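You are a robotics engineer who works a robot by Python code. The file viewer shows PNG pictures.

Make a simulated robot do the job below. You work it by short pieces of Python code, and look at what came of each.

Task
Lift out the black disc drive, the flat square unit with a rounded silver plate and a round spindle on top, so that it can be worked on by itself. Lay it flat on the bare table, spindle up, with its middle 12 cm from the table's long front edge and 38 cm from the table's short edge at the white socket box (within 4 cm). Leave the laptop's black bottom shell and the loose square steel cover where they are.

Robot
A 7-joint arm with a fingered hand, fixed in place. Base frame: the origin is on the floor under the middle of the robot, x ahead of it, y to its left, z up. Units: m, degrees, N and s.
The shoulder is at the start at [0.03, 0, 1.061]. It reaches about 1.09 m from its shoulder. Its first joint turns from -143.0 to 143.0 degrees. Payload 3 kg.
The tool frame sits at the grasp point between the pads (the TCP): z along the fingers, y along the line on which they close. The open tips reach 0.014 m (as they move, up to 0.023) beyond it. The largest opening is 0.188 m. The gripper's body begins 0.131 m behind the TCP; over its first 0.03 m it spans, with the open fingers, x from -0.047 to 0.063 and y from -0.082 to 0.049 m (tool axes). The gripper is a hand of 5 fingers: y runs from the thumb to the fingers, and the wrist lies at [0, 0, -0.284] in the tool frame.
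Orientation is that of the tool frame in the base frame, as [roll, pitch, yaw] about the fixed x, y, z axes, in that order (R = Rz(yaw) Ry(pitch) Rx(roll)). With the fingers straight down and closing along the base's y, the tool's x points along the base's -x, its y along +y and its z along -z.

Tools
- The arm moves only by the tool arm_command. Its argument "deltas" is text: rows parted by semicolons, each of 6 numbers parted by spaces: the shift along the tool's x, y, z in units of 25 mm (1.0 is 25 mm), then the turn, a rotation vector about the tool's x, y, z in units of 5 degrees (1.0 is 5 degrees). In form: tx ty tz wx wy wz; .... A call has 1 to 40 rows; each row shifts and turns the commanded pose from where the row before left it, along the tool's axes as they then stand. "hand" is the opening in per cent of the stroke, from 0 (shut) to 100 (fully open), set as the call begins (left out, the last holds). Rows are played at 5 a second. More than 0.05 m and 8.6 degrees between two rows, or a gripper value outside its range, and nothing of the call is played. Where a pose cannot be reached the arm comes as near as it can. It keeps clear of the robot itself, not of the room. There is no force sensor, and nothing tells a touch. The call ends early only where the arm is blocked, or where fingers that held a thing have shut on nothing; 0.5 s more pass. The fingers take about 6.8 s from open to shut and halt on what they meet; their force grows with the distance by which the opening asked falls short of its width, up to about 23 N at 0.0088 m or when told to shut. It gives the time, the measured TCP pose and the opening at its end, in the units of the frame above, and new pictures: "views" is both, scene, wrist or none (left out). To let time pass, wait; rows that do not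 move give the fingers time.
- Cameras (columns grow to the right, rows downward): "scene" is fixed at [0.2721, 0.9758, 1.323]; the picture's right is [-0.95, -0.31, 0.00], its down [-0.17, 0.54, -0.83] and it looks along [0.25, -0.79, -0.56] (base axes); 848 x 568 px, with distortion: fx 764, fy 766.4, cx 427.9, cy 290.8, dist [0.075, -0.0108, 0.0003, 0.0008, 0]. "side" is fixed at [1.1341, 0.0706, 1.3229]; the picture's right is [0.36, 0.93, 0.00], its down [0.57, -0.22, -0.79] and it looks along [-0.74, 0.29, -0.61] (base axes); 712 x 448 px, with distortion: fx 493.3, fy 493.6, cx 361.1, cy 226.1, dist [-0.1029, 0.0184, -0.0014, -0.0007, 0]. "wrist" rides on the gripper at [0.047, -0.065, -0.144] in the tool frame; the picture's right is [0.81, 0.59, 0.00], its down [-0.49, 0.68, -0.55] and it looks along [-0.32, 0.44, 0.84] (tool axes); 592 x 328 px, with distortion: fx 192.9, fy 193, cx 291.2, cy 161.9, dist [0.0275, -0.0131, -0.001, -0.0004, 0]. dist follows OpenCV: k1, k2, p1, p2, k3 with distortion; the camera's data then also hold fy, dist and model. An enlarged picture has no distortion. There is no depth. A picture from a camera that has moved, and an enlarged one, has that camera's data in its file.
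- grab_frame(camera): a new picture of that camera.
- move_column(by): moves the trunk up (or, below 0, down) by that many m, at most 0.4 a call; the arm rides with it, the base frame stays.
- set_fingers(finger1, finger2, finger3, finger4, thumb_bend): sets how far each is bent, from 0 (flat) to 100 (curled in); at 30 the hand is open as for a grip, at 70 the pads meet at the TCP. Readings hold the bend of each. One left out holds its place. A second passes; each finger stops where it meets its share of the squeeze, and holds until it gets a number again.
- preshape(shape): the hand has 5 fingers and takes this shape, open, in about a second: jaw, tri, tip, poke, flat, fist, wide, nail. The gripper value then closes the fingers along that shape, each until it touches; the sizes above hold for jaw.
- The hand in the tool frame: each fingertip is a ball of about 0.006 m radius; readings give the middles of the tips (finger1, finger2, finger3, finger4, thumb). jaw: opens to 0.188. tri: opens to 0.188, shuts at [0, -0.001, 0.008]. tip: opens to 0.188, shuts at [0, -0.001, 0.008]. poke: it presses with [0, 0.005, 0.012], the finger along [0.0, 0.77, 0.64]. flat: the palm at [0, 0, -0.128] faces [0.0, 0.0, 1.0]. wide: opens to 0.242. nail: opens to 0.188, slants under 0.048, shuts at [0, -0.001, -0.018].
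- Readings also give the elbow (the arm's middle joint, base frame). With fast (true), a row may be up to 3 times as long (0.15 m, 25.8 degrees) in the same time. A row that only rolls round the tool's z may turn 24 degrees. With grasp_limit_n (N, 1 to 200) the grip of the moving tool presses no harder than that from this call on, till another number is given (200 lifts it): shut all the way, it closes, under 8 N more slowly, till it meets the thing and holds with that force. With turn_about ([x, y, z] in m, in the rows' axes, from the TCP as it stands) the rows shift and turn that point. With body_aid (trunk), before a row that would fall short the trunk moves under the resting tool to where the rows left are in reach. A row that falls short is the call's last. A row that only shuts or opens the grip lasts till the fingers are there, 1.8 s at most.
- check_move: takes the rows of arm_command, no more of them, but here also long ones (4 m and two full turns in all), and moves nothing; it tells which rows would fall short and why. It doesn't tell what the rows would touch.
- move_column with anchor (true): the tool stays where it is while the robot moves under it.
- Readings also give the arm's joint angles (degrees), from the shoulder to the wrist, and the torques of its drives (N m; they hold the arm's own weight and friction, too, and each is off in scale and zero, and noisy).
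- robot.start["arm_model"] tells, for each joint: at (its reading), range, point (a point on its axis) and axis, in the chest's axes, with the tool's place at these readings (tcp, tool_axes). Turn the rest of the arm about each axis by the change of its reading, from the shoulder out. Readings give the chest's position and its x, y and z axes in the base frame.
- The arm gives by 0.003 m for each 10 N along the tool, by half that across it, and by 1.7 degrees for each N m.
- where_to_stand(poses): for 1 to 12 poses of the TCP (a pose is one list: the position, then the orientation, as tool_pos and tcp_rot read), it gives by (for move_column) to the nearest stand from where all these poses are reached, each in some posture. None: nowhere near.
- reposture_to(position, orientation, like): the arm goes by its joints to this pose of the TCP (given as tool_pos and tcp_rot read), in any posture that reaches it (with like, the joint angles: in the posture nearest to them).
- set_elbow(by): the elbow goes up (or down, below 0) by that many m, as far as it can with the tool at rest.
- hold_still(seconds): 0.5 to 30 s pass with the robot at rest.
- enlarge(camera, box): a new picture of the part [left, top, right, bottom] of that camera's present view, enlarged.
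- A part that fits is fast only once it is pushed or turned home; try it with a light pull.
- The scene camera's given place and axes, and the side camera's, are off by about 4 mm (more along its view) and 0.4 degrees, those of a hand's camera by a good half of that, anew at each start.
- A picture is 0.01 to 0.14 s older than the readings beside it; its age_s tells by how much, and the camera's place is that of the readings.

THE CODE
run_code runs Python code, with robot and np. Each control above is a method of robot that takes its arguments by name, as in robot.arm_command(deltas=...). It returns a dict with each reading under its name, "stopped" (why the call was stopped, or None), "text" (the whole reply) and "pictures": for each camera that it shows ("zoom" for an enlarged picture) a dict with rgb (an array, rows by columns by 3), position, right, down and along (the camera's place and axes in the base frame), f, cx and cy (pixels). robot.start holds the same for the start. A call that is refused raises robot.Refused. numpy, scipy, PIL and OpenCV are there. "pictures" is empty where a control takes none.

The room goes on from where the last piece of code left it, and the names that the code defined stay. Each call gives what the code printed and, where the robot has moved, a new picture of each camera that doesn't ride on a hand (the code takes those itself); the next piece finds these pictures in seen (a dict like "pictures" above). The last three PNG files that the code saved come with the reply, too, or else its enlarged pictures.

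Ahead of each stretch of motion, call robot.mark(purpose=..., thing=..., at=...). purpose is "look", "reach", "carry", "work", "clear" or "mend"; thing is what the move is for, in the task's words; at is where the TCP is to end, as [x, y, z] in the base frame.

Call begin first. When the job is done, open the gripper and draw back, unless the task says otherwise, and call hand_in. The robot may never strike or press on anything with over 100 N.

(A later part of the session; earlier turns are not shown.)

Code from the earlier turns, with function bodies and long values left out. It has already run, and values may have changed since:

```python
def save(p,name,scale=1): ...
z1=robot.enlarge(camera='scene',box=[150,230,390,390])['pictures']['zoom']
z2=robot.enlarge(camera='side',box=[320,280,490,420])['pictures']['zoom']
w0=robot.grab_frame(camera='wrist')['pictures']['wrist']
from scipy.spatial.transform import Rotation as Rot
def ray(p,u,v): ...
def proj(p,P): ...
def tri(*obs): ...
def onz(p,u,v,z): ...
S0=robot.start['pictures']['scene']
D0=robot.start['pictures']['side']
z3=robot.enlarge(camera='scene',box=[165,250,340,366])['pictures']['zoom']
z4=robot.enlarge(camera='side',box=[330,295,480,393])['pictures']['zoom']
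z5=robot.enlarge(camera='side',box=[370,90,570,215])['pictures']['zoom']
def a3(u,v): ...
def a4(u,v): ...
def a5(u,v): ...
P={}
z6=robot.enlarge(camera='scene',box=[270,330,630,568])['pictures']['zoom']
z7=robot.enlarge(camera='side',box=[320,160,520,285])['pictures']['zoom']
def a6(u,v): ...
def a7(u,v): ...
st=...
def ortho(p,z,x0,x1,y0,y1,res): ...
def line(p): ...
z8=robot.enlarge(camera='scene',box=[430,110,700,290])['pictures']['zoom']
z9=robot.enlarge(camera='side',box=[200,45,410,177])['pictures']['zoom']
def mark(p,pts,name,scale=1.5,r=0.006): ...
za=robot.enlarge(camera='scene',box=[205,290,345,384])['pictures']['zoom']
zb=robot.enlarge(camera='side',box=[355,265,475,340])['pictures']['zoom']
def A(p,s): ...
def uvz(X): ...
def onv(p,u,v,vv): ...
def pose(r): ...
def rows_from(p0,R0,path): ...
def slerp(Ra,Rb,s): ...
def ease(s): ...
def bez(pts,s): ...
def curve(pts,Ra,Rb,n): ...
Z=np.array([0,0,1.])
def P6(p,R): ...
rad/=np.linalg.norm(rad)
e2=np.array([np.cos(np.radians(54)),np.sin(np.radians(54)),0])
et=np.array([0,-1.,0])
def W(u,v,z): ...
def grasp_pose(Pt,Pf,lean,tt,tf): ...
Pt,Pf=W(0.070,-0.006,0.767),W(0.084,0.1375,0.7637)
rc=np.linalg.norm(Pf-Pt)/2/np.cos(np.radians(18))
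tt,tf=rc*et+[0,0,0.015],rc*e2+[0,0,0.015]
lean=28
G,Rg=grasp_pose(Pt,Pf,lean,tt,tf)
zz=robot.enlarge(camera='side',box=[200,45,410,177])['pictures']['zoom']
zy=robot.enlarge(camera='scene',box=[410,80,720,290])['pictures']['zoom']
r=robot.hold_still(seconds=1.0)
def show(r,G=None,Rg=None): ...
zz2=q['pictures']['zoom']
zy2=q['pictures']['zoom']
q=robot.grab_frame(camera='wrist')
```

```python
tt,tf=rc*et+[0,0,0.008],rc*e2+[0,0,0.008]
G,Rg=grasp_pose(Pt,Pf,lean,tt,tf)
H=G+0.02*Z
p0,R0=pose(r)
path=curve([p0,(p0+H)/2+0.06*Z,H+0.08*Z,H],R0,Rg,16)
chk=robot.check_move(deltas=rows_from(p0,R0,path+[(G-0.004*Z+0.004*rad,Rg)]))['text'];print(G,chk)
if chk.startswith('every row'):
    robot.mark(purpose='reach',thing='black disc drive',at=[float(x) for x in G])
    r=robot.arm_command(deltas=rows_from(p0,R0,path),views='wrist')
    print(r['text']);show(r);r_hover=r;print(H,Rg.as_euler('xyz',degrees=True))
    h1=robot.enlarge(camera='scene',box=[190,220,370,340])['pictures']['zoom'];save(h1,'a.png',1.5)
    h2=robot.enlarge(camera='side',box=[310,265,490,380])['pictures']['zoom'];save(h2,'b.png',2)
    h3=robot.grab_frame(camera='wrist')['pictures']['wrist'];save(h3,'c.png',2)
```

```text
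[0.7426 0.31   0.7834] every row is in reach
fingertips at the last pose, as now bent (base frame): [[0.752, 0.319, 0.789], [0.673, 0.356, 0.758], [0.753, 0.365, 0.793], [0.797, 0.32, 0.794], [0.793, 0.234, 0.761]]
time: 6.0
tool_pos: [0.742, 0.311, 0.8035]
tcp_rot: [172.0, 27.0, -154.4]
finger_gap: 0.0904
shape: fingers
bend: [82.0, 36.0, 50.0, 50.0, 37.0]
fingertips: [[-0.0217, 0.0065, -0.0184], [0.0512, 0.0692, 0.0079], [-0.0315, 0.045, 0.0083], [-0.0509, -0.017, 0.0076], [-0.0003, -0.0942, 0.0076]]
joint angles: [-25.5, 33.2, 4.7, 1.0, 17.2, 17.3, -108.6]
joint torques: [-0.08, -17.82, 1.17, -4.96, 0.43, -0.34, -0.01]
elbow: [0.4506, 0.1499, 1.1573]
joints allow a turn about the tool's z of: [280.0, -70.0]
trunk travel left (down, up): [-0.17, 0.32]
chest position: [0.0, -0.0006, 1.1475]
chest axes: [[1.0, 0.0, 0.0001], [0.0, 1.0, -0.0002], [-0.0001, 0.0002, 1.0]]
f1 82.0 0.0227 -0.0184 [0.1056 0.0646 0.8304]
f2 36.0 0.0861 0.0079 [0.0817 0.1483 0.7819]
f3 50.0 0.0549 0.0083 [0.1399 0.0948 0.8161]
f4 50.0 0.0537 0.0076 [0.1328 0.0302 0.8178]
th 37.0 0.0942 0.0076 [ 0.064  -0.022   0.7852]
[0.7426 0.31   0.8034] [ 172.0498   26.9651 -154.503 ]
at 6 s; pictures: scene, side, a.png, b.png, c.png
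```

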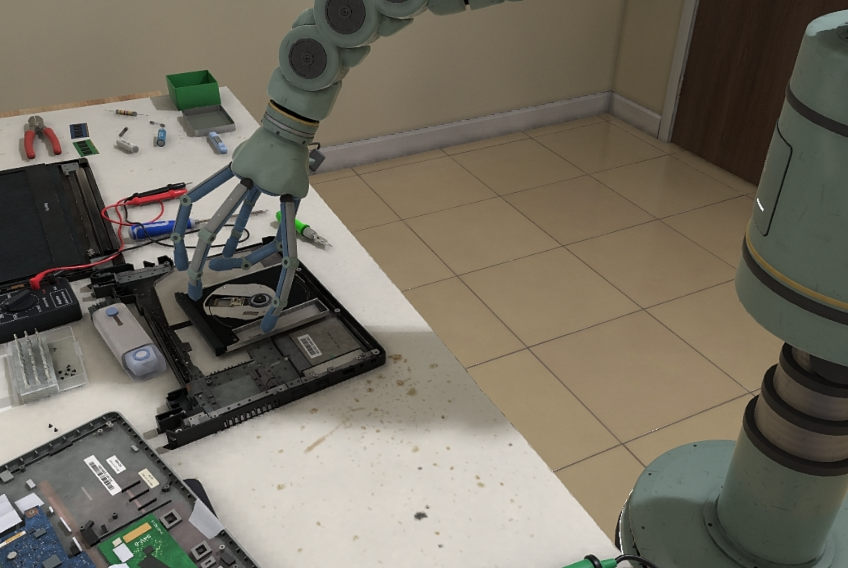

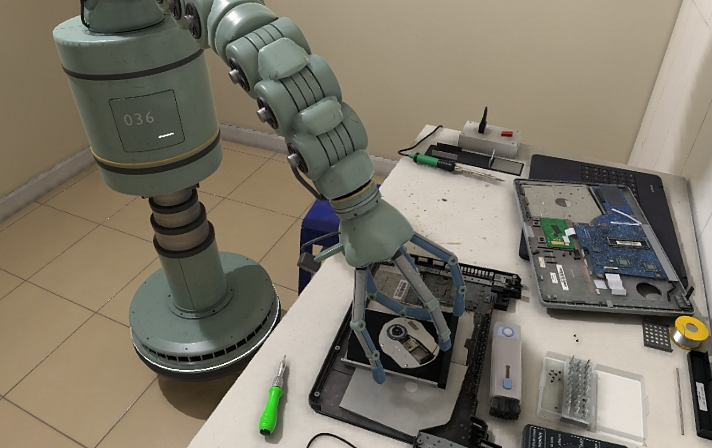

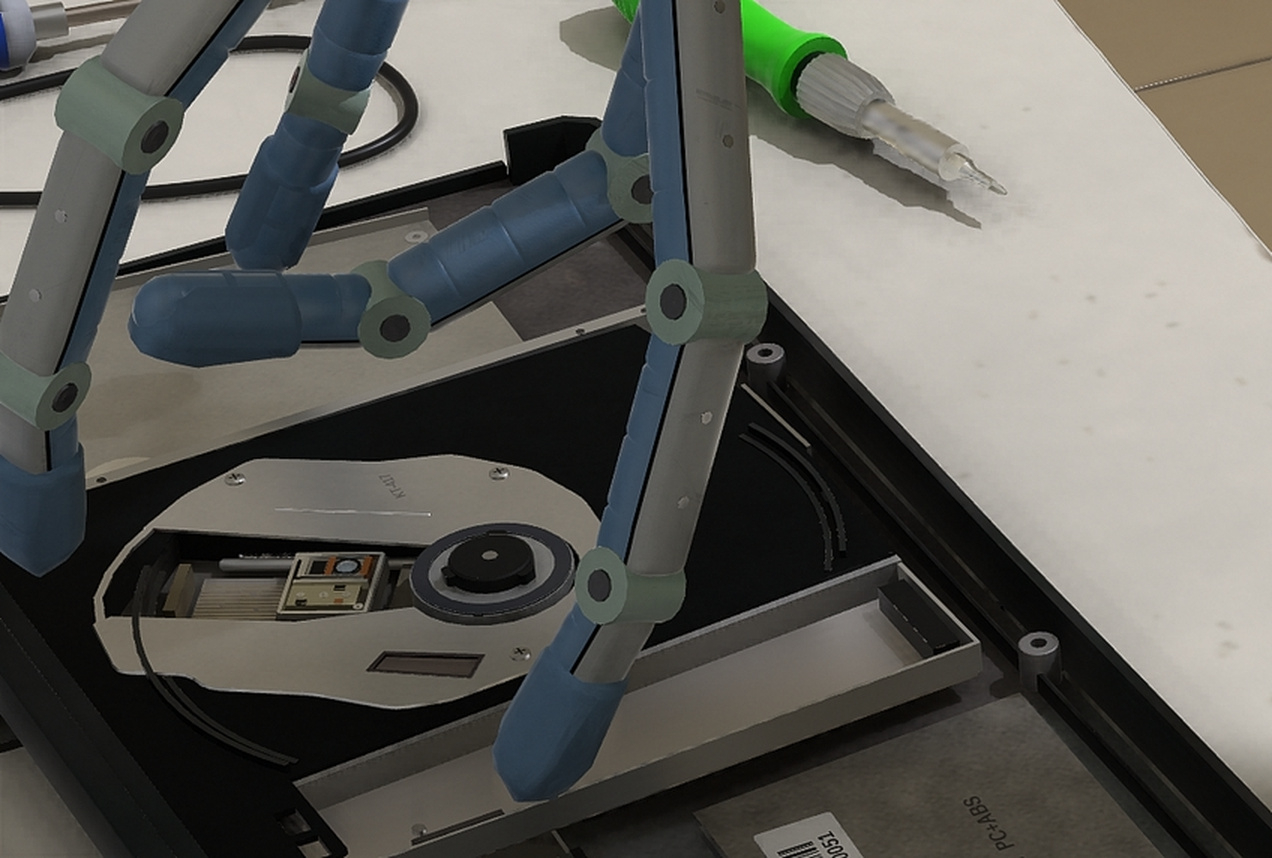

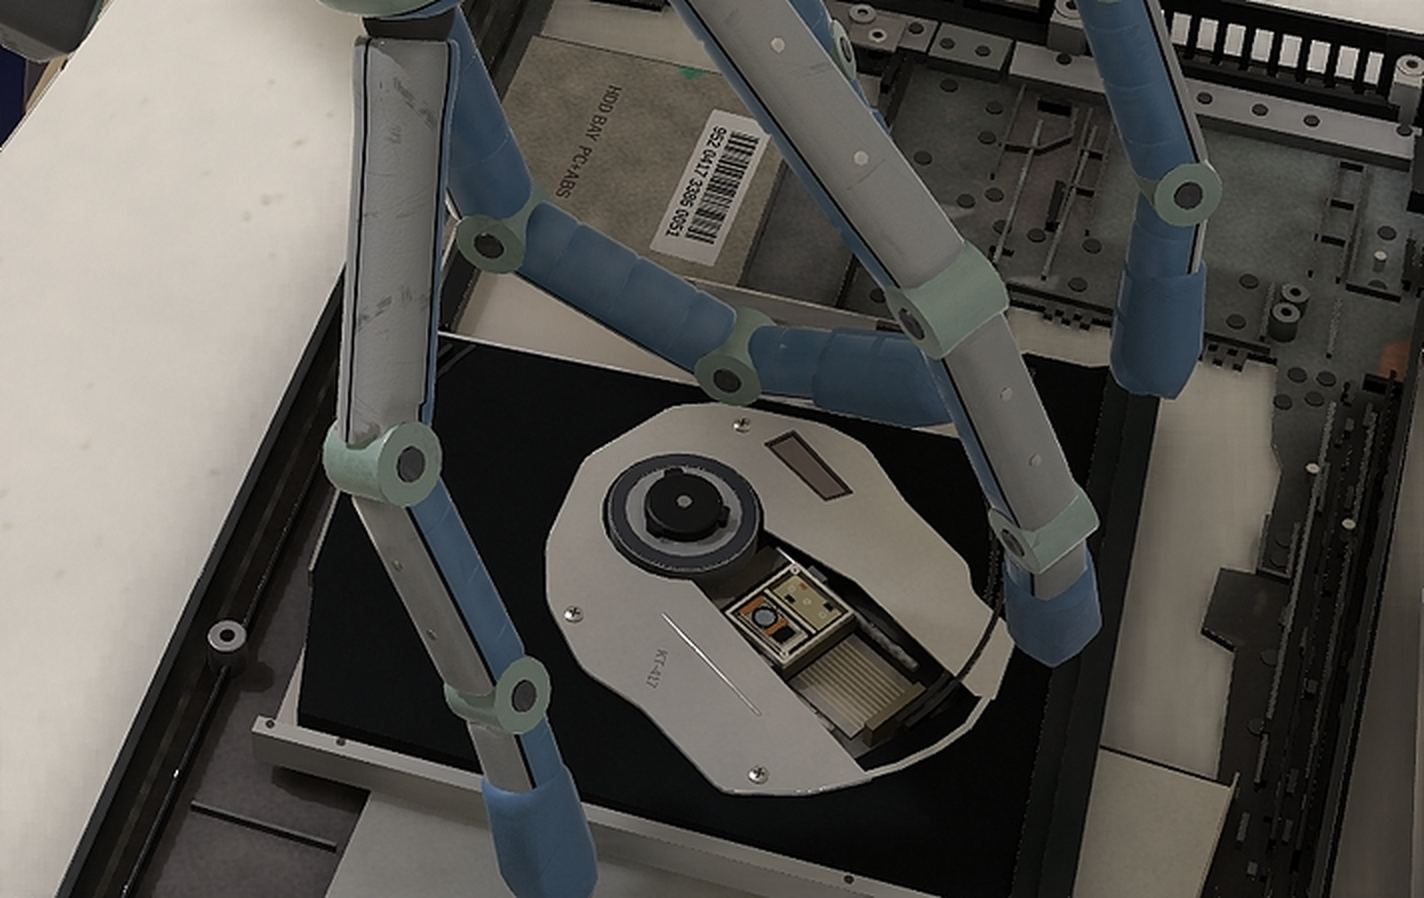

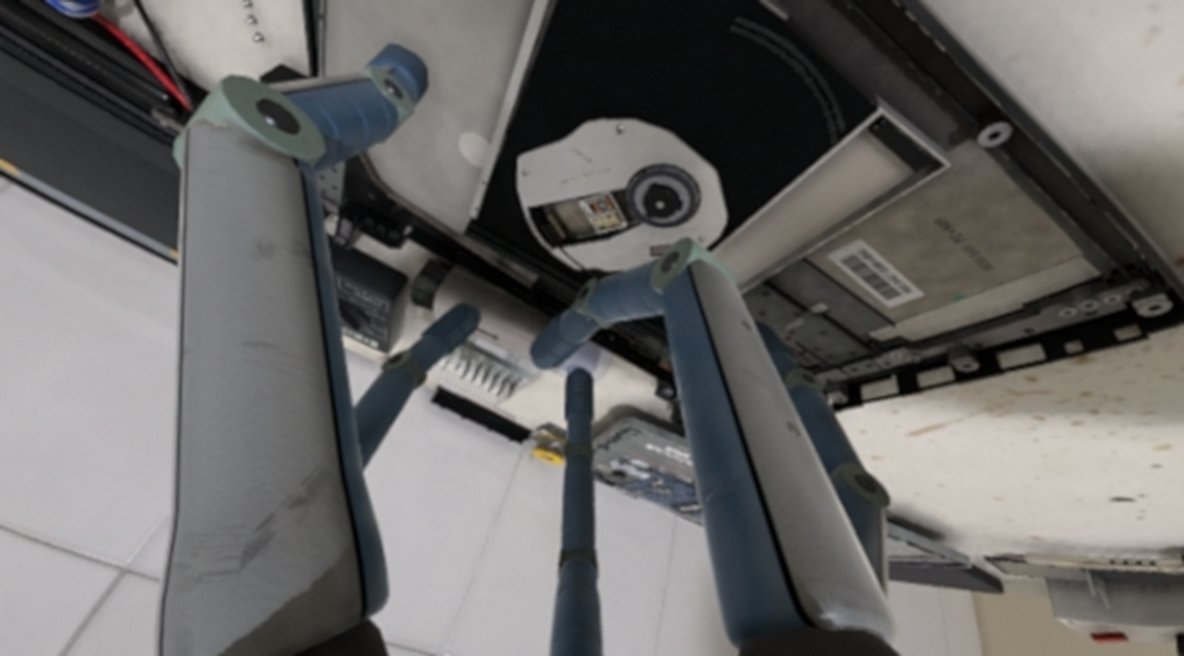

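```python
ph,Rh=pose(r_hover)
tipsh=ph+Rh.apply(r_hover['fingertips'])
h4=robot.enlarge(camera='scene',box=[160,225,330,340])['pictures']['zoom']
h5=robot.enlarge(camera='side',box=[345,305,480,390])['pictures']['zoom']
def bright(p,g=0.7):
    q=dict(p);q['rgb']=(255*(p['rgb']/255.)**g).astype(np.uint8);return q
mark(bright(h4),tipsh,'a.png',1.5);mark(bright(h5),tipsh,'b.png',2)
mark(bright(h3),np.array([P[k] for k in ['spindle','screw1','screw2','screw3','ch_corner','ch_inner','b_lab1','b_lab2','b_lab3','railhole3','railhole4','big']]),'c.png',2.5,r=0.001)
```

```text
at 6 s; pictures: a.png, b.png, c.png
```

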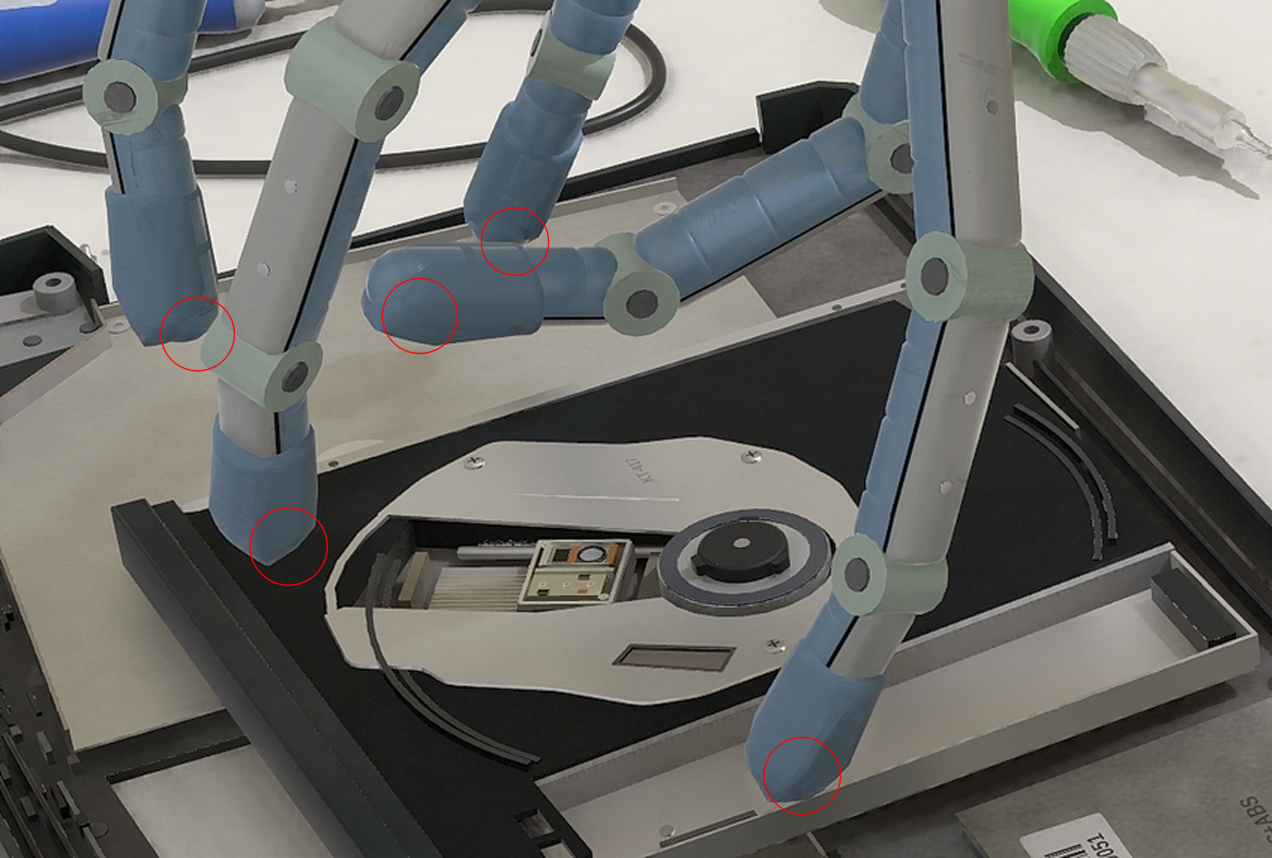

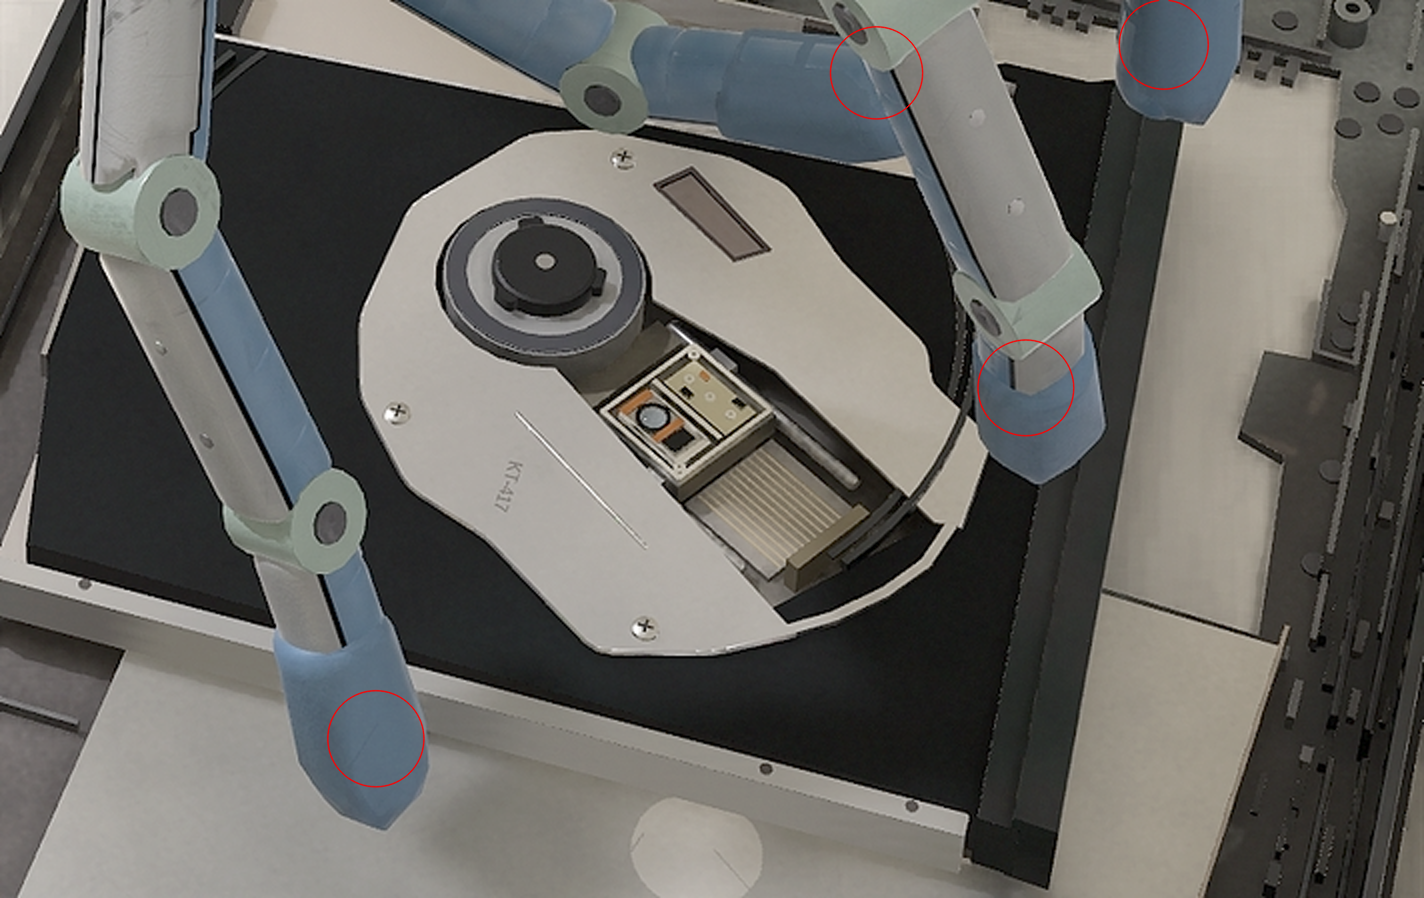

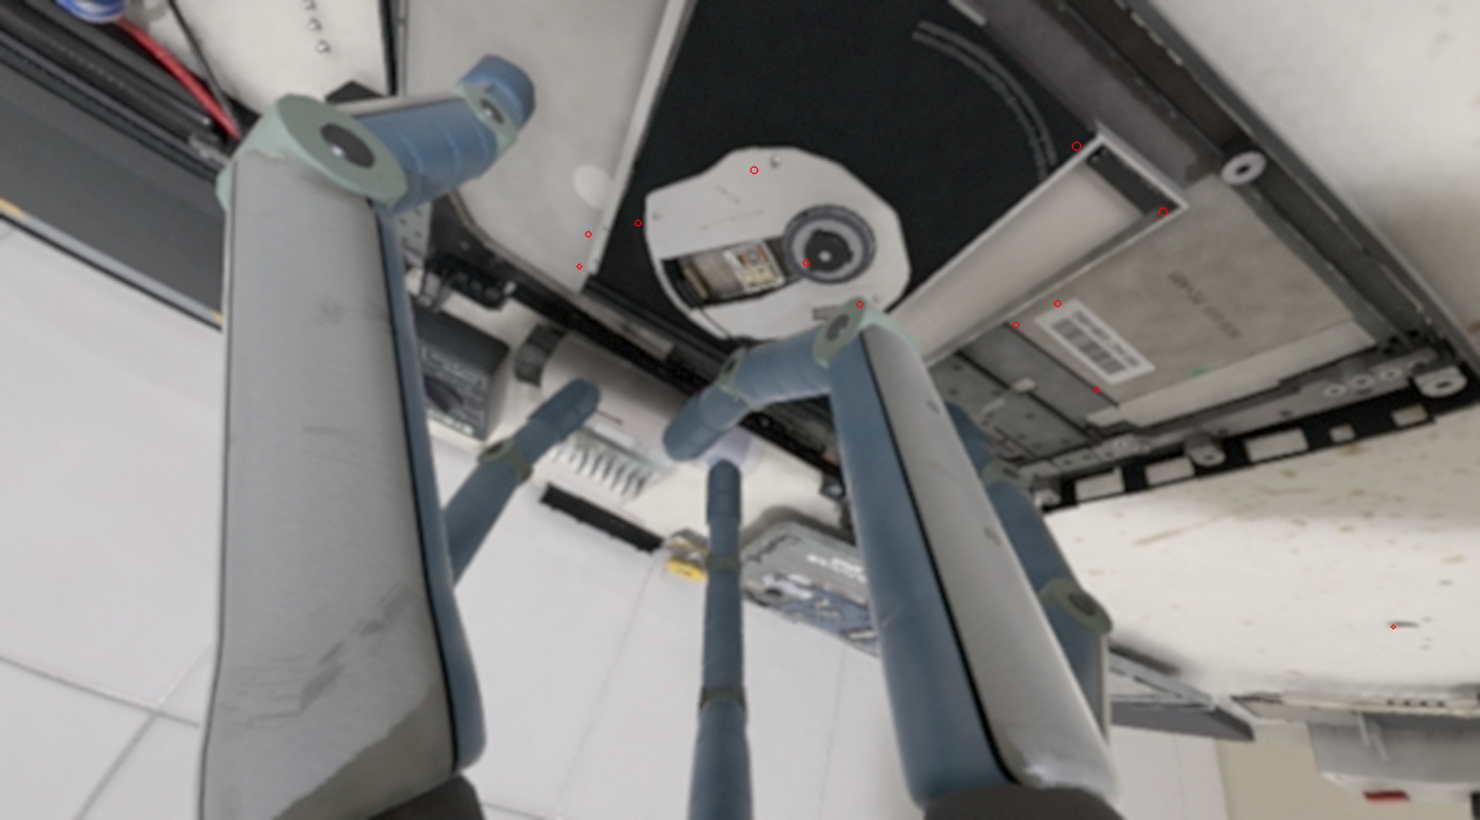

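```python
from scipy.optimize import least_squares
def ob(p,s,cam,k): return lambda u,v:dict(p=p,u=(u+.5)/s-.5,v=(v+.5)/s-.5,cam=cam,k=k,sig=(1.5/s if cam<2 else 0.8))
o1,o2,o3,o4=ob(z1,1,0,0),ob(z2,1,1,0),ob(z3,1.5,0,0),ob(z4,2,1,0)
o5,o6,o7,o8,o9=ob(z5,1.5,1,0),ob(z6,1.5,0,0),ob(z7,2,1,0),ob(z8,1.5,0,0),ob(z9,2,1,0)
oa,obb=ob(za,1.5,0,0),ob(zb,2,1,0)
ow0,oh3,oh3b=ob(w0,2,2,0),ob(h3,2,2,1),ob(h3,2.5,2,1)
oh4,oh2,oh5,ozz,ozy=ob(h4,1.5,0,1),ob(h2,2,1,1),ob(h5,2,1,1),ob(zz2,2,1,0),ob(zy2,1.5,0,0)
PTS={'spindle':[o3(684,354),o4(635,316),oh3b(825,256),oh4(741,543),oh5(545,261)],'screw1':[o3(716,455),o4(702,225),oh3b(877,299)],'screw2':[o3(694,268),o4(505,446),oh3b(775,161)],'screw3':[o3(421,273),o4(721,633),oh3b(657,217)],
'rh1':[o3(846,101),o4(151,576)],'rh2':[o3(778,123),o4(234,597)],'rh3':[o3(284,276),o4(826,757),oh3b(605,228)],'rh4':[o3(178,310),o4(953,790)],
'ch_corner':[oa(1126,183),obb(146,353),oh3b(1186,206)],'bez_top_a':[o3(66,319),o4(1078,808)],'bez_top_b':[o3(361,722),o4(1197,146)],'bez_bot_a':[o3(78,374),o4(1072,861)],
'rivet':[o3(611,637),o4(910,187)],'boss2':[o3(969,146),o4(101,471)],'boss1':[oa(1200,184),obb(72,343),oh3b(1243,168)],'cover_corner':[o3(29,558),o4(1274,650)],'cover_hole':[o3(609,26),o2(161,392)],
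'dot1':[oa(595,533),obb(796,455)],'dot2':[oa(541,611),obb(901,418)],'lab1':[oa(934,400),obb(442,385),oh3b(1073,298)],'lab2':[oa(833,432),obb(541,412),oh3b(1034,319)],'lab3':[oa(965,624),obb(637,191),oh3b(1113,386)],
'tab1':[oa(511,400),obb(792,495)],'tab2':[oa(395,438),obb(912,524)],'ribtop':[oa(703,585),obb(785,327)],
'tcorner':[o5(296,197),ow0(1016,341)]}
for k,(a,b) in st.items(): PTS[k]=[o6(*a),o7(*b)]
PTS['big']+= [ow0(680,402),oh3b(1404,624)]
# finger features: (state, finger, feature, obs)
FO=[]
def F(s,f,o,pip=None,dip=None,nails=()):
    if pip: FO.append((s,f,'pip',o(*pip)))
    if dip: FO.append((s,f,'dip',o(*dip)))
    for n in nails: FO.append((s,f,'nail',o(*n)))
F(0,3,o8,(253,89),(188,265));F(0,2,o8,(323,278),(251,506),[(199,691)]);F(0,1,o8,(752,338),(764,587),[(776,790),(810,785)]);F(0,0,o8,(996,183),(1033,383),[(1044,547)])
F(0,4,o9,(382,357),(341,543),[(327,692),(350,686)]);F(0,0,o9,(503,215),(494,360));F(0,2,o9,(1003,342),(1067,523),[(1110,670)]);F(0,1,o9,None,(945,350));F(0,3,o9,None,None,[(691,822),(726,820)])
F(0,4,ow0,(306,131),(358,47));F(0,0,ow0,(839,130),(791,48))
F(1,3,oh4,None,(119,97),[(143,346)]);F(1,2,oh4,(389,103),(295,376),[(268,566)]);F(1,0,oh4,None,(642,303));F(1,1,oh4,(934,275),(857,575),[(770,800),(808,799)])
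F(1,4,oh2,(410,463),(523,694));F(1,0,oh2,(488,245),(727,380));F(1,3,oh2,(910,323),(1013,542));F(1,2,oh2,None,(1187,195))
F(1,4,oh5,(178,210),(330,522),[(385,829),(344,815)]);F(1,3,oh5,None,None,[(1040,484)]);F(1,2,oh5,None,None,[(1201,124)])
F(1,4,oh3,(277,117),(393,89));F(1,0,oh3,(671,262),(586,293));F(1,3,oh3,None,(395,361));F(1,1,oh3,(866,482))
F(1,4,ozz,(368,350),(384,537),[(352,686)]);F(1,2,ozz,(988,349),(977,530),[(922,657)]);F(1,1,ozz,None,(936,357));F(1,3,ozz,None,None,[(697,728),(732,728)])
F(1,3,ozy,(318,209));F(1,2,ozy,(379,365),(379,547),[(415,664)]);F(1,1,ozy,(742,409),(738,618),[(725,774),(757,769)])
poses=[pose(robot.start),pose(r_hover)];tipr=[np.array(robot.start['fingertips']),np.array(r_hover['fingertips'])]
az=np.radians([-18,54,126,198,270])
for o in [o for L in PTS.values() for o in L]+[f[3] for f in FO]:
    o['o'],o['d']=ray(o['p'],o['u'],o['v'])
def fing(m,a,f):
    e=np.array([np.cos(az[f]),np.sin(az[f]),0]);s=np.cross(Z,e)
    d=lambda x:np.sin(x)*e+np.cos(x)*Z
    b=m[0]*e+m[1]*Z;p=b+m[2]*d(a[0]);q=p+m[3]*d(a[1]);t=q+m[4]*d(a[2]);n=t+m[7]*d(a[2])+m[8]*d(a[2]+np.pi/2)
    return dict(pip=[p+m[5]*s,p-m[5]*s],dip=[q+m[6]*s,q-m[6]*s],nail=[n+m[9]*s,n-m[9]*s],tip=t)
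names=list(PTS)
def unpack(x):
    return x[:18].reshape(3,6),x[18:30].reshape(2,6),x[30:40],x[40:58].reshape(6,3),x[58:].reshape(-1,3)
def cpose(k,dp): return poses[k][0]+dp[k][:3],Rot.from_rotvec(dp[k][3:])*poses[k][1]
def xf(cam,dp):
    out={}
    for c in range(2):
        for k in range(2): out[c,k]=(Rot.from_rotvec(cam[c][3:]).as_matrix(),(S0,D0)[c]['position']+cam[c][:3])
    for k in range(2):
        p,R=cpose(k,dp);Ri=poses[k][1].inv()
        out[2,k]=((R*Rot.from_rotvec(cam[2][3:])*Ri).as_matrix(),p+R.apply(Ri.apply((w0,h3)[k]['position']-poses[k][0])+cam[2][:3]))
    return out
def rres(o,X,XF):
    M,c=XF[o['cam'],o['k']];d=M.T@(X-c);p=o['p']
    a=d/(d@p['along'])-o['d']/(o['d']@p['along'])
    return np.array([a@p['right'],a@p['down']])*p['f']/o['sig']
m0=np.array([0.035,-0.135,0.078,0.047,0.033,0.008,0.007,0.006,0.003,0.0043])
def res(x,wn=0.5):
    cam,dp,m,an,X=unpack(x);XF=xf(cam,dp);out=[]
    for c in range(3):
        s=0.55 if c==2 else 1
        out+=[cam[c][:3]/(0.004*s),cam[c][3:]/np.radians(0.35*s)]
    for k in range(2): out+=[dp[k][:3]/0.0006,dp[k][3:]/np.radians(0.15)]
    out.append((m-m0)/0.005)
    for n,Xi in zip(names,X):
        for o in PTS[n]: out.append(rres(o,Xi,XF))
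    fs={(s,f):fing(m,an[0] if s==0 else an[1+f],f) for s in range(2) for f in range(5)}
    for (s,f),v in fs.items(): out.append((v['tip']-tipr[s][f])/0.0005)
    cp=[(cpose(k,dp)[0],cpose(k,dp)[1].as_matrix()) for k in range(2)]
    for s,f,ft,o in FO:
        p,R=cp[o['k']];cand=[p+R@c for c in fs[s,f][ft]]
        if ft=='nail':
            rr=[rres(o,c,XF)*wn for c in cand];out.append(min(rr,key=np.linalg.norm))
        else:
            out.append(rres(o,min(cand,key=lambda c:np.linalg.norm(c-o['o'])),XF))
    return np.concatenate(out)
X0=[tri(*[(o['p'],o['u'],o['v']) for o in PTS[n]])[0] for n in names]
an0=np.radians([[33,20,10],[0,-35,-65],[35,10,-10],[35,0,-40],[35,0,-40],[35,5,10]])
x0=np.concatenate([np.zeros(30),m0,an0.ravel(),np.ravel(X0)])
sol=least_squares(res,x0,x_scale='jac',args=(0.05,),max_nfev=15)
sol=least_squares(res,sol.x,x_scale='jac',loss='soft_l1',f_scale=1.5,max_nfev=25)
cam,dp,m,an,X=unpack(sol.x);print(np.sqrt(np.mean(sol.fun**2)),np.abs(sol.fun).max())
print(cam,dp,m,np.degrees(an),sep='\n')
Q=dict(zip(names,X))
for n in names: print(n,Q[n],uvz(Q[n]))
pc,Rc=cpose(1,dp)
for f in (1,4):
    v=fing(m,an[1+f],f);print(f,v['tip'],uvz(pc+Rc.apply(v['tip'])),[uvz(pc+Rc.apply(n)) for n in v['nail']])
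```

```text
0.7534865413888888 7.52221909681846
[[ 0.0022 -0.0032 -0.0059  0.0014  0.0024 -0.0004]
 [-0.0028  0.0022  0.0006 -0.0011  0.0002  0.0002]
 [-0.0016  0.0023  0.0008 -0.0018 -0.0014  0.0034]]
[[-0.0004 -0.0001  0.0004  0.0018 -0.0002  0.0002]
 [ 0.0004  0.0002 -0.0003 -0.0006 -0.0008 -0.0009]]
[ 0.0375 -0.1361  0.0752  0.0485  0.0367  0.007   0.0064  0.0054  0.0051
  0.0039]
[[ 34.935   18.6487   6.0425]
 [  6.847  -43.3588 -77.6078]
 [ 36.5646  10.8445  -7.5327]
 [ 31.4667  -5.0558 -29.9241]
 [ 31.252   -4.8358 -30.1909]
 [ 37.5931   3.1434  11.4965]]
spindle [0.7137 0.2916 0.7696] [0.0614 0.0752 0.7696]
screw1 [0.6975 0.3116 0.7659] [0.0666 0.1004 0.7659]
screw2 [0.7275 0.2628 0.7659] [0.0479 0.0463 0.7659]
screw3 [0.772  0.2793 0.7661] [0.0889 0.0223 0.7661]
rh1 [0.729  0.2027 0.764 ] [0.0023 0.007  0.764 ]
rh2 [0.7373 0.2133 0.764 ] [0.0158 0.0073 0.764 ]
rh3 [0.7963 0.285  0.764 ] [0.1087 0.0072 0.764 ]
rh4 [0.8082 0.2999 0.764 ] [0.1277 0.0074 0.764 ]
ch_corner [0.6256 0.2806 0.7628] [-0.003   0.1363  0.7628]
bez_top_a [0.8203 0.3137 0.7687] [0.1461 0.0068 0.7687]
bez_top_b [0.7143 0.3957 0.7687] [0.1422 0.1407 0.7687]
bez_bot_a [0.821  0.3135 0.7567] [0.1463 0.0061 0.7567]
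rivet [0.6962 0.3519 0.7576] [0.0969 0.1269 0.7576]
boss2 [0.704  0.2033 0.7596] [-0.0131  0.0266  0.7596]
boss1 [0.6177 0.2733 0.7596] [-0.0137  0.1378  0.7596]
cover_corner [0.7995 0.361  0.756 ] [0.1694 0.0529 0.756 ]
cover_hole [0.7908 0.1811 0.7557] [ 0.0248 -0.0545  0.7557]
dot1 [0.6657 0.3587 0.7521] [0.0828 0.1548 0.7521]
dot2 [0.6648 0.375  0.7521] [0.0948 0.1658 0.7521]
lab1 [0.6364 0.3198 0.7521] [0.0342 0.1528 0.7521]
lab2 [0.6459 0.3301 0.7521] [0.0482 0.152  0.7521]
lab3 [0.6125 0.3608 0.7522] [0.0507 0.1974 0.7522]
tab1 [0.681  0.3494 0.7633] [0.0854 0.1371 0.7633]
tab2 [0.6913 0.3615 0.7634] [0.1012 0.1368 0.7634]
ribtop [0.646  0.3668 0.7547] [0.0765 0.1752 0.7547]
tcorner [0.102  0.6586 0.7497] [-0.0427  0.7809  0.7497]
big [0.4229 0.532  0.7497] [0.0629 0.4525 0.7497]
s1 [0.4411 0.4782 0.75  ] [0.0328 0.4043 0.75  ]
s2 [0.3642 0.4196 0.7498] [-0.0613  0.4266  0.7498]
s3 [0.4406 0.4031 0.7499] [-0.0256  0.3571  0.7499]
s4 [0.396  0.5573 0.7498] [0.0654 0.4893 0.7498]
s5 [0.3607 0.4723 0.7498] [-0.0227  0.4627  0.7498]
s6 [0.5295 0.3877 0.75  ] [0.0189 0.2786 0.75  ]
s7 [0.508  0.5684 0.7498] [0.145  0.4098 0.7498]
s8 [0.5746 0.4366 0.7502] [0.0852 0.2747 0.7502]
1 [0.0509 0.07   0.0083] [0.0829 0.1487 0.7814] [array([0.0883, 0.1535, 0.7771]), array([0.0815, 0.1516, 0.7737])]
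4 [-0.     -0.0933  0.0078] [ 0.0645 -0.0213  0.7848] [array([ 0.0611, -0.0257,  0.7786]), array([ 0.0674, -0.0287,  0.7821])]
at 6 s; pictures: none, as the robot has not moved
```

```python
Pt,Pf=W(0.070,-0.0007,0.7641),W(0.084,0.1428,0.762)
G,Rg=grasp_pose(Pt,Pf,lean,tt,tf)
robot.mark(purpose='reach',thing='black disc drive',at=[float(x) for x in G])
r=robot.set_fingers(thumb_bend=40)
print(r['text']);show(r);show(r,G,Rg)
```

```text
time: 6.9
tool_pos: [0.7422, 0.3109, 0.8035]
tcp_rot: [172.0, 27.0, -154.4]
finger_gap: 0.0784
shape: fingers
bend: [82.0, 36.0, 50.0, 50.0, 42.0]
fingertips: [[-0.0217, 0.0065, -0.0184], [0.0512, 0.0692, 0.0079], [-0.0315, 0.045, 0.0083], [-0.0509, -0.017, 0.0076], [0.0, -0.0797, 0.0076]]
joint angles: [-25.5, 33.2, 4.7, 1.0, 17.2, 17.3, -108.6]
joint torques: [0.0, -17.75, 0.89, -4.72, 0.44, -0.49, 0.03]
elbow: [0.4506, 0.1499, 1.1573]
trunk travel left (down, up): [-0.17, 0.32]
chest position: [0.0001, -0.0008, 1.1475]
chest axes: [[1.0, 0.0, 0.0], [0.0, 1.0, 0.0], [0.0, 0.0, 1.0]]
f1 82.0 0.0227 -0.0184 [0.1057 0.0644 0.8304]
f2 36.0 0.0861 0.0079 [0.0818 0.1481 0.7819]
f3 50.0 0.0549 0.0083 [0.14   0.0945 0.8161]
f4 50.0 0.0537 0.0076 [0.1328 0.03   0.8178]
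th 42.0 0.0797 0.0076 [ 0.0691 -0.0087  0.7869]
f1 82.0 0.0227 -0.0184 [0.1052 0.0684 0.808 ]
f2 36.0 0.0861 0.0079 [0.0815 0.1526 0.7601]
f3 50.0 0.0549 0.0083 [0.1395 0.0986 0.7939]
f4 50.0 0.0537 0.0076 [0.1323 0.0341 0.7951]
th 42.0 0.0797 0.0076 [ 0.0684 -0.0043  0.7639]
at 7 s; pictures: scene, side
```

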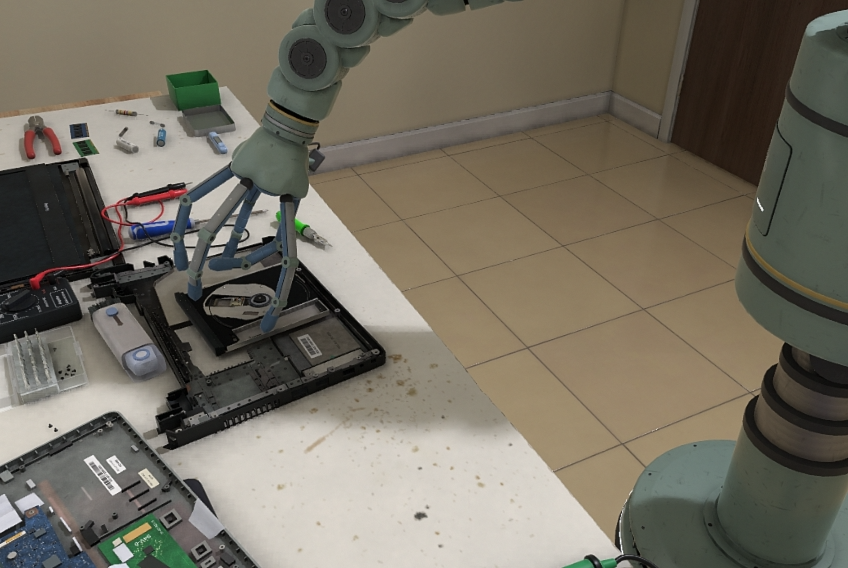

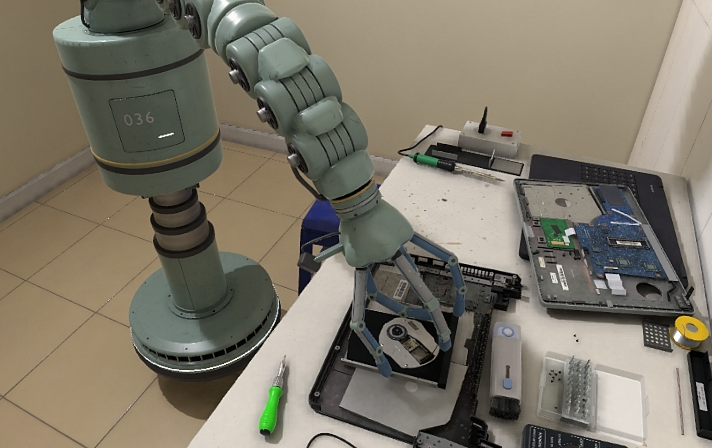

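```python
h6=robot.enlarge(camera='side',box=[345,305,480,390])['pictures']['zoom'];save(bright(h6),'b.png',2)
h7=robot.enlarge(camera='scene',box=[160,225,330,340])['pictures']['zoom'];save(bright(h7),'a.png',1.5)
h8=robot.grab_frame(camera='wrist')['pictures']['wrist'];save(bright(h8),'c.png',2)
```

```text
at 7 s; pictures: b.png, a.png, c.png
```

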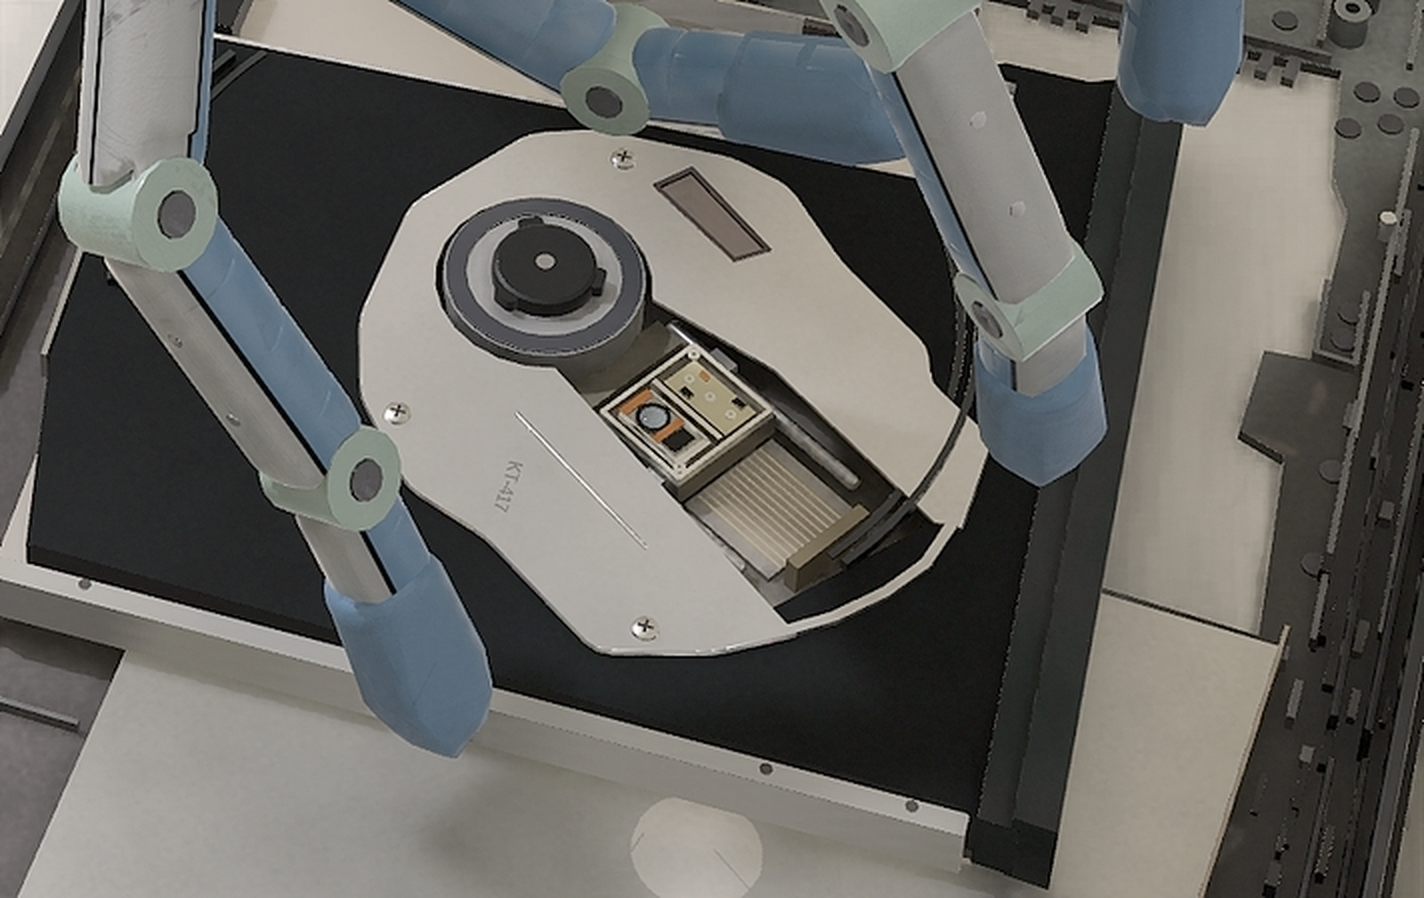

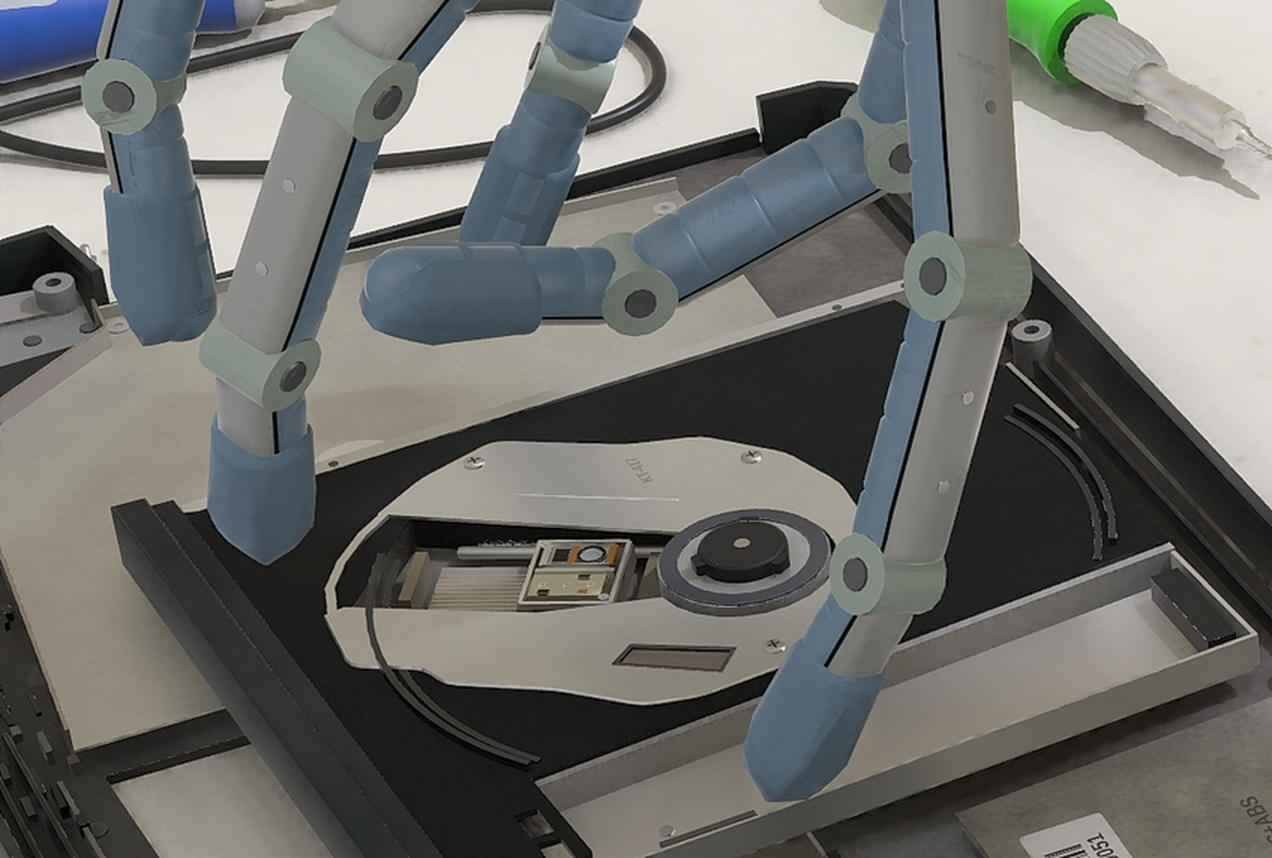

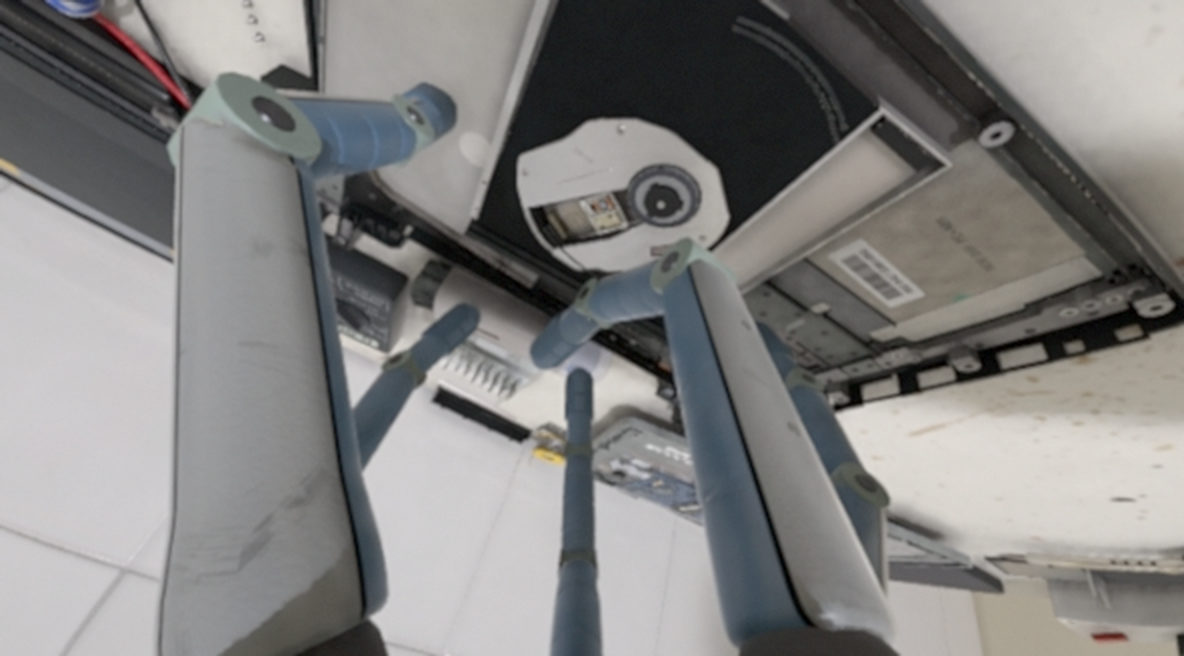

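```python
Pt,Pf=W(0.070,-0.0022,0.7637),W(0.084,0.1413,0.7622)
G,Rg=grasp_pose(Pt,Pf,lean,tt,tf)
p0,R0=pose(r)
path=curve([p0,G+0.012*Z,G],R0,Rg,6)
chk=robot.check_move(deltas=rows_from(p0,R0,path))['text'];print(G,chk)
def fix(p):
    q=dict(p);c=0 if np.linalg.norm(p['position']-S0['position'])<0.01 else 1
    R=Rot.from_rotvec(cam[c][3:]);q['position']=p['position']+cam[c][:3]
    for k in ('right','down','along'): q[k]=R.apply(p[k])
    return q
def look(bs,bd):
    a=fix(robot.enlarge(camera='scene',box=bs)['pictures']['zoom']);b=fix(robot.enlarge(camera='side',box=bd)['pictures']['zoom'])
    c=robot.grab_frame(camera='wrist')['pictures']['wrist']
    save(bright(a),'a.png',1.5);save(bright(b),'b.png',2);save(bright(c),'c.png',2)
    return a,b,c
if chk.startswith('every row'):
    robot.mark(purpose='reach',thing='black disc drive',at=[float(x) for x in G])
    r=robot.arm_command(deltas=rows_from(p0,R0,path))
    print(r['text']);show(r);print(G,Rg.as_euler('xyz',degrees=True))
    g1,g2,g3=look([165,250,340,366],[330,295,480,393])
```

```text
[0.7398 0.3122 0.781 ] every row is in reach
fingertips at the last pose, as now bent (base frame): [[0.747, 0.32, 0.808], [0.667, 0.356, 0.761], [0.747, 0.365, 0.795], [0.791, 0.319, 0.795], [0.78, 0.245, 0.763]]
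time: 8.6
tool_pos: [0.74, 0.3136, 0.7804]
tcp_rot: [171.5, 27.0, -154.6]
finger_gap: 0.0784
shape: fingers
bend: [82.0, 36.0, 50.0, 50.0, 42.0]
fingertips: [[-0.0217, 0.0065, -0.0184], [0.0512, 0.0692, 0.0079], [-0.0315, 0.045, 0.0083], [-0.0509, -0.017, 0.0076], [0.0, -0.0797, 0.0076]]
joint angles: [-24.7, 34.6, 4.2, 0.0, 18.1, 17.4, -108.5]
joint torques: [0.09, -17.64, 0.65, -5.0, 0.51, -0.43, -0.02]
elbow: [0.449, 0.1493, 1.1348]
joints allow a turn about the tool's z of: [280.0, -70.0]
trunk travel left (down, up): [-0.17, 0.32]
chest position: [0.0002, -0.0008, 1.1475]
chest axes: [[1.0, 0.0, -0.0001], [0.0, 1.0, 0.0], [0.0001, 0.0, 1.0]]
f1 82.0 0.0227 -0.0184 [0.1063 0.0676 0.8073]
f2 36.0 0.0861 0.0079 [0.0825 0.1517 0.7593]
f3 50.0 0.0549 0.0083 [0.1406 0.0979 0.7933]
f4 50.0 0.0537 0.0076 [0.1335 0.0333 0.7946]
th 42.0 0.0797 0.0076 [ 0.0698 -0.0052  0.7632]
[0.7398 0.3122 0.781 ] [ 171.2955   26.7234 -154.8437]
at 9 s; pictures: scene, side, a.png, b.png, c.png
```

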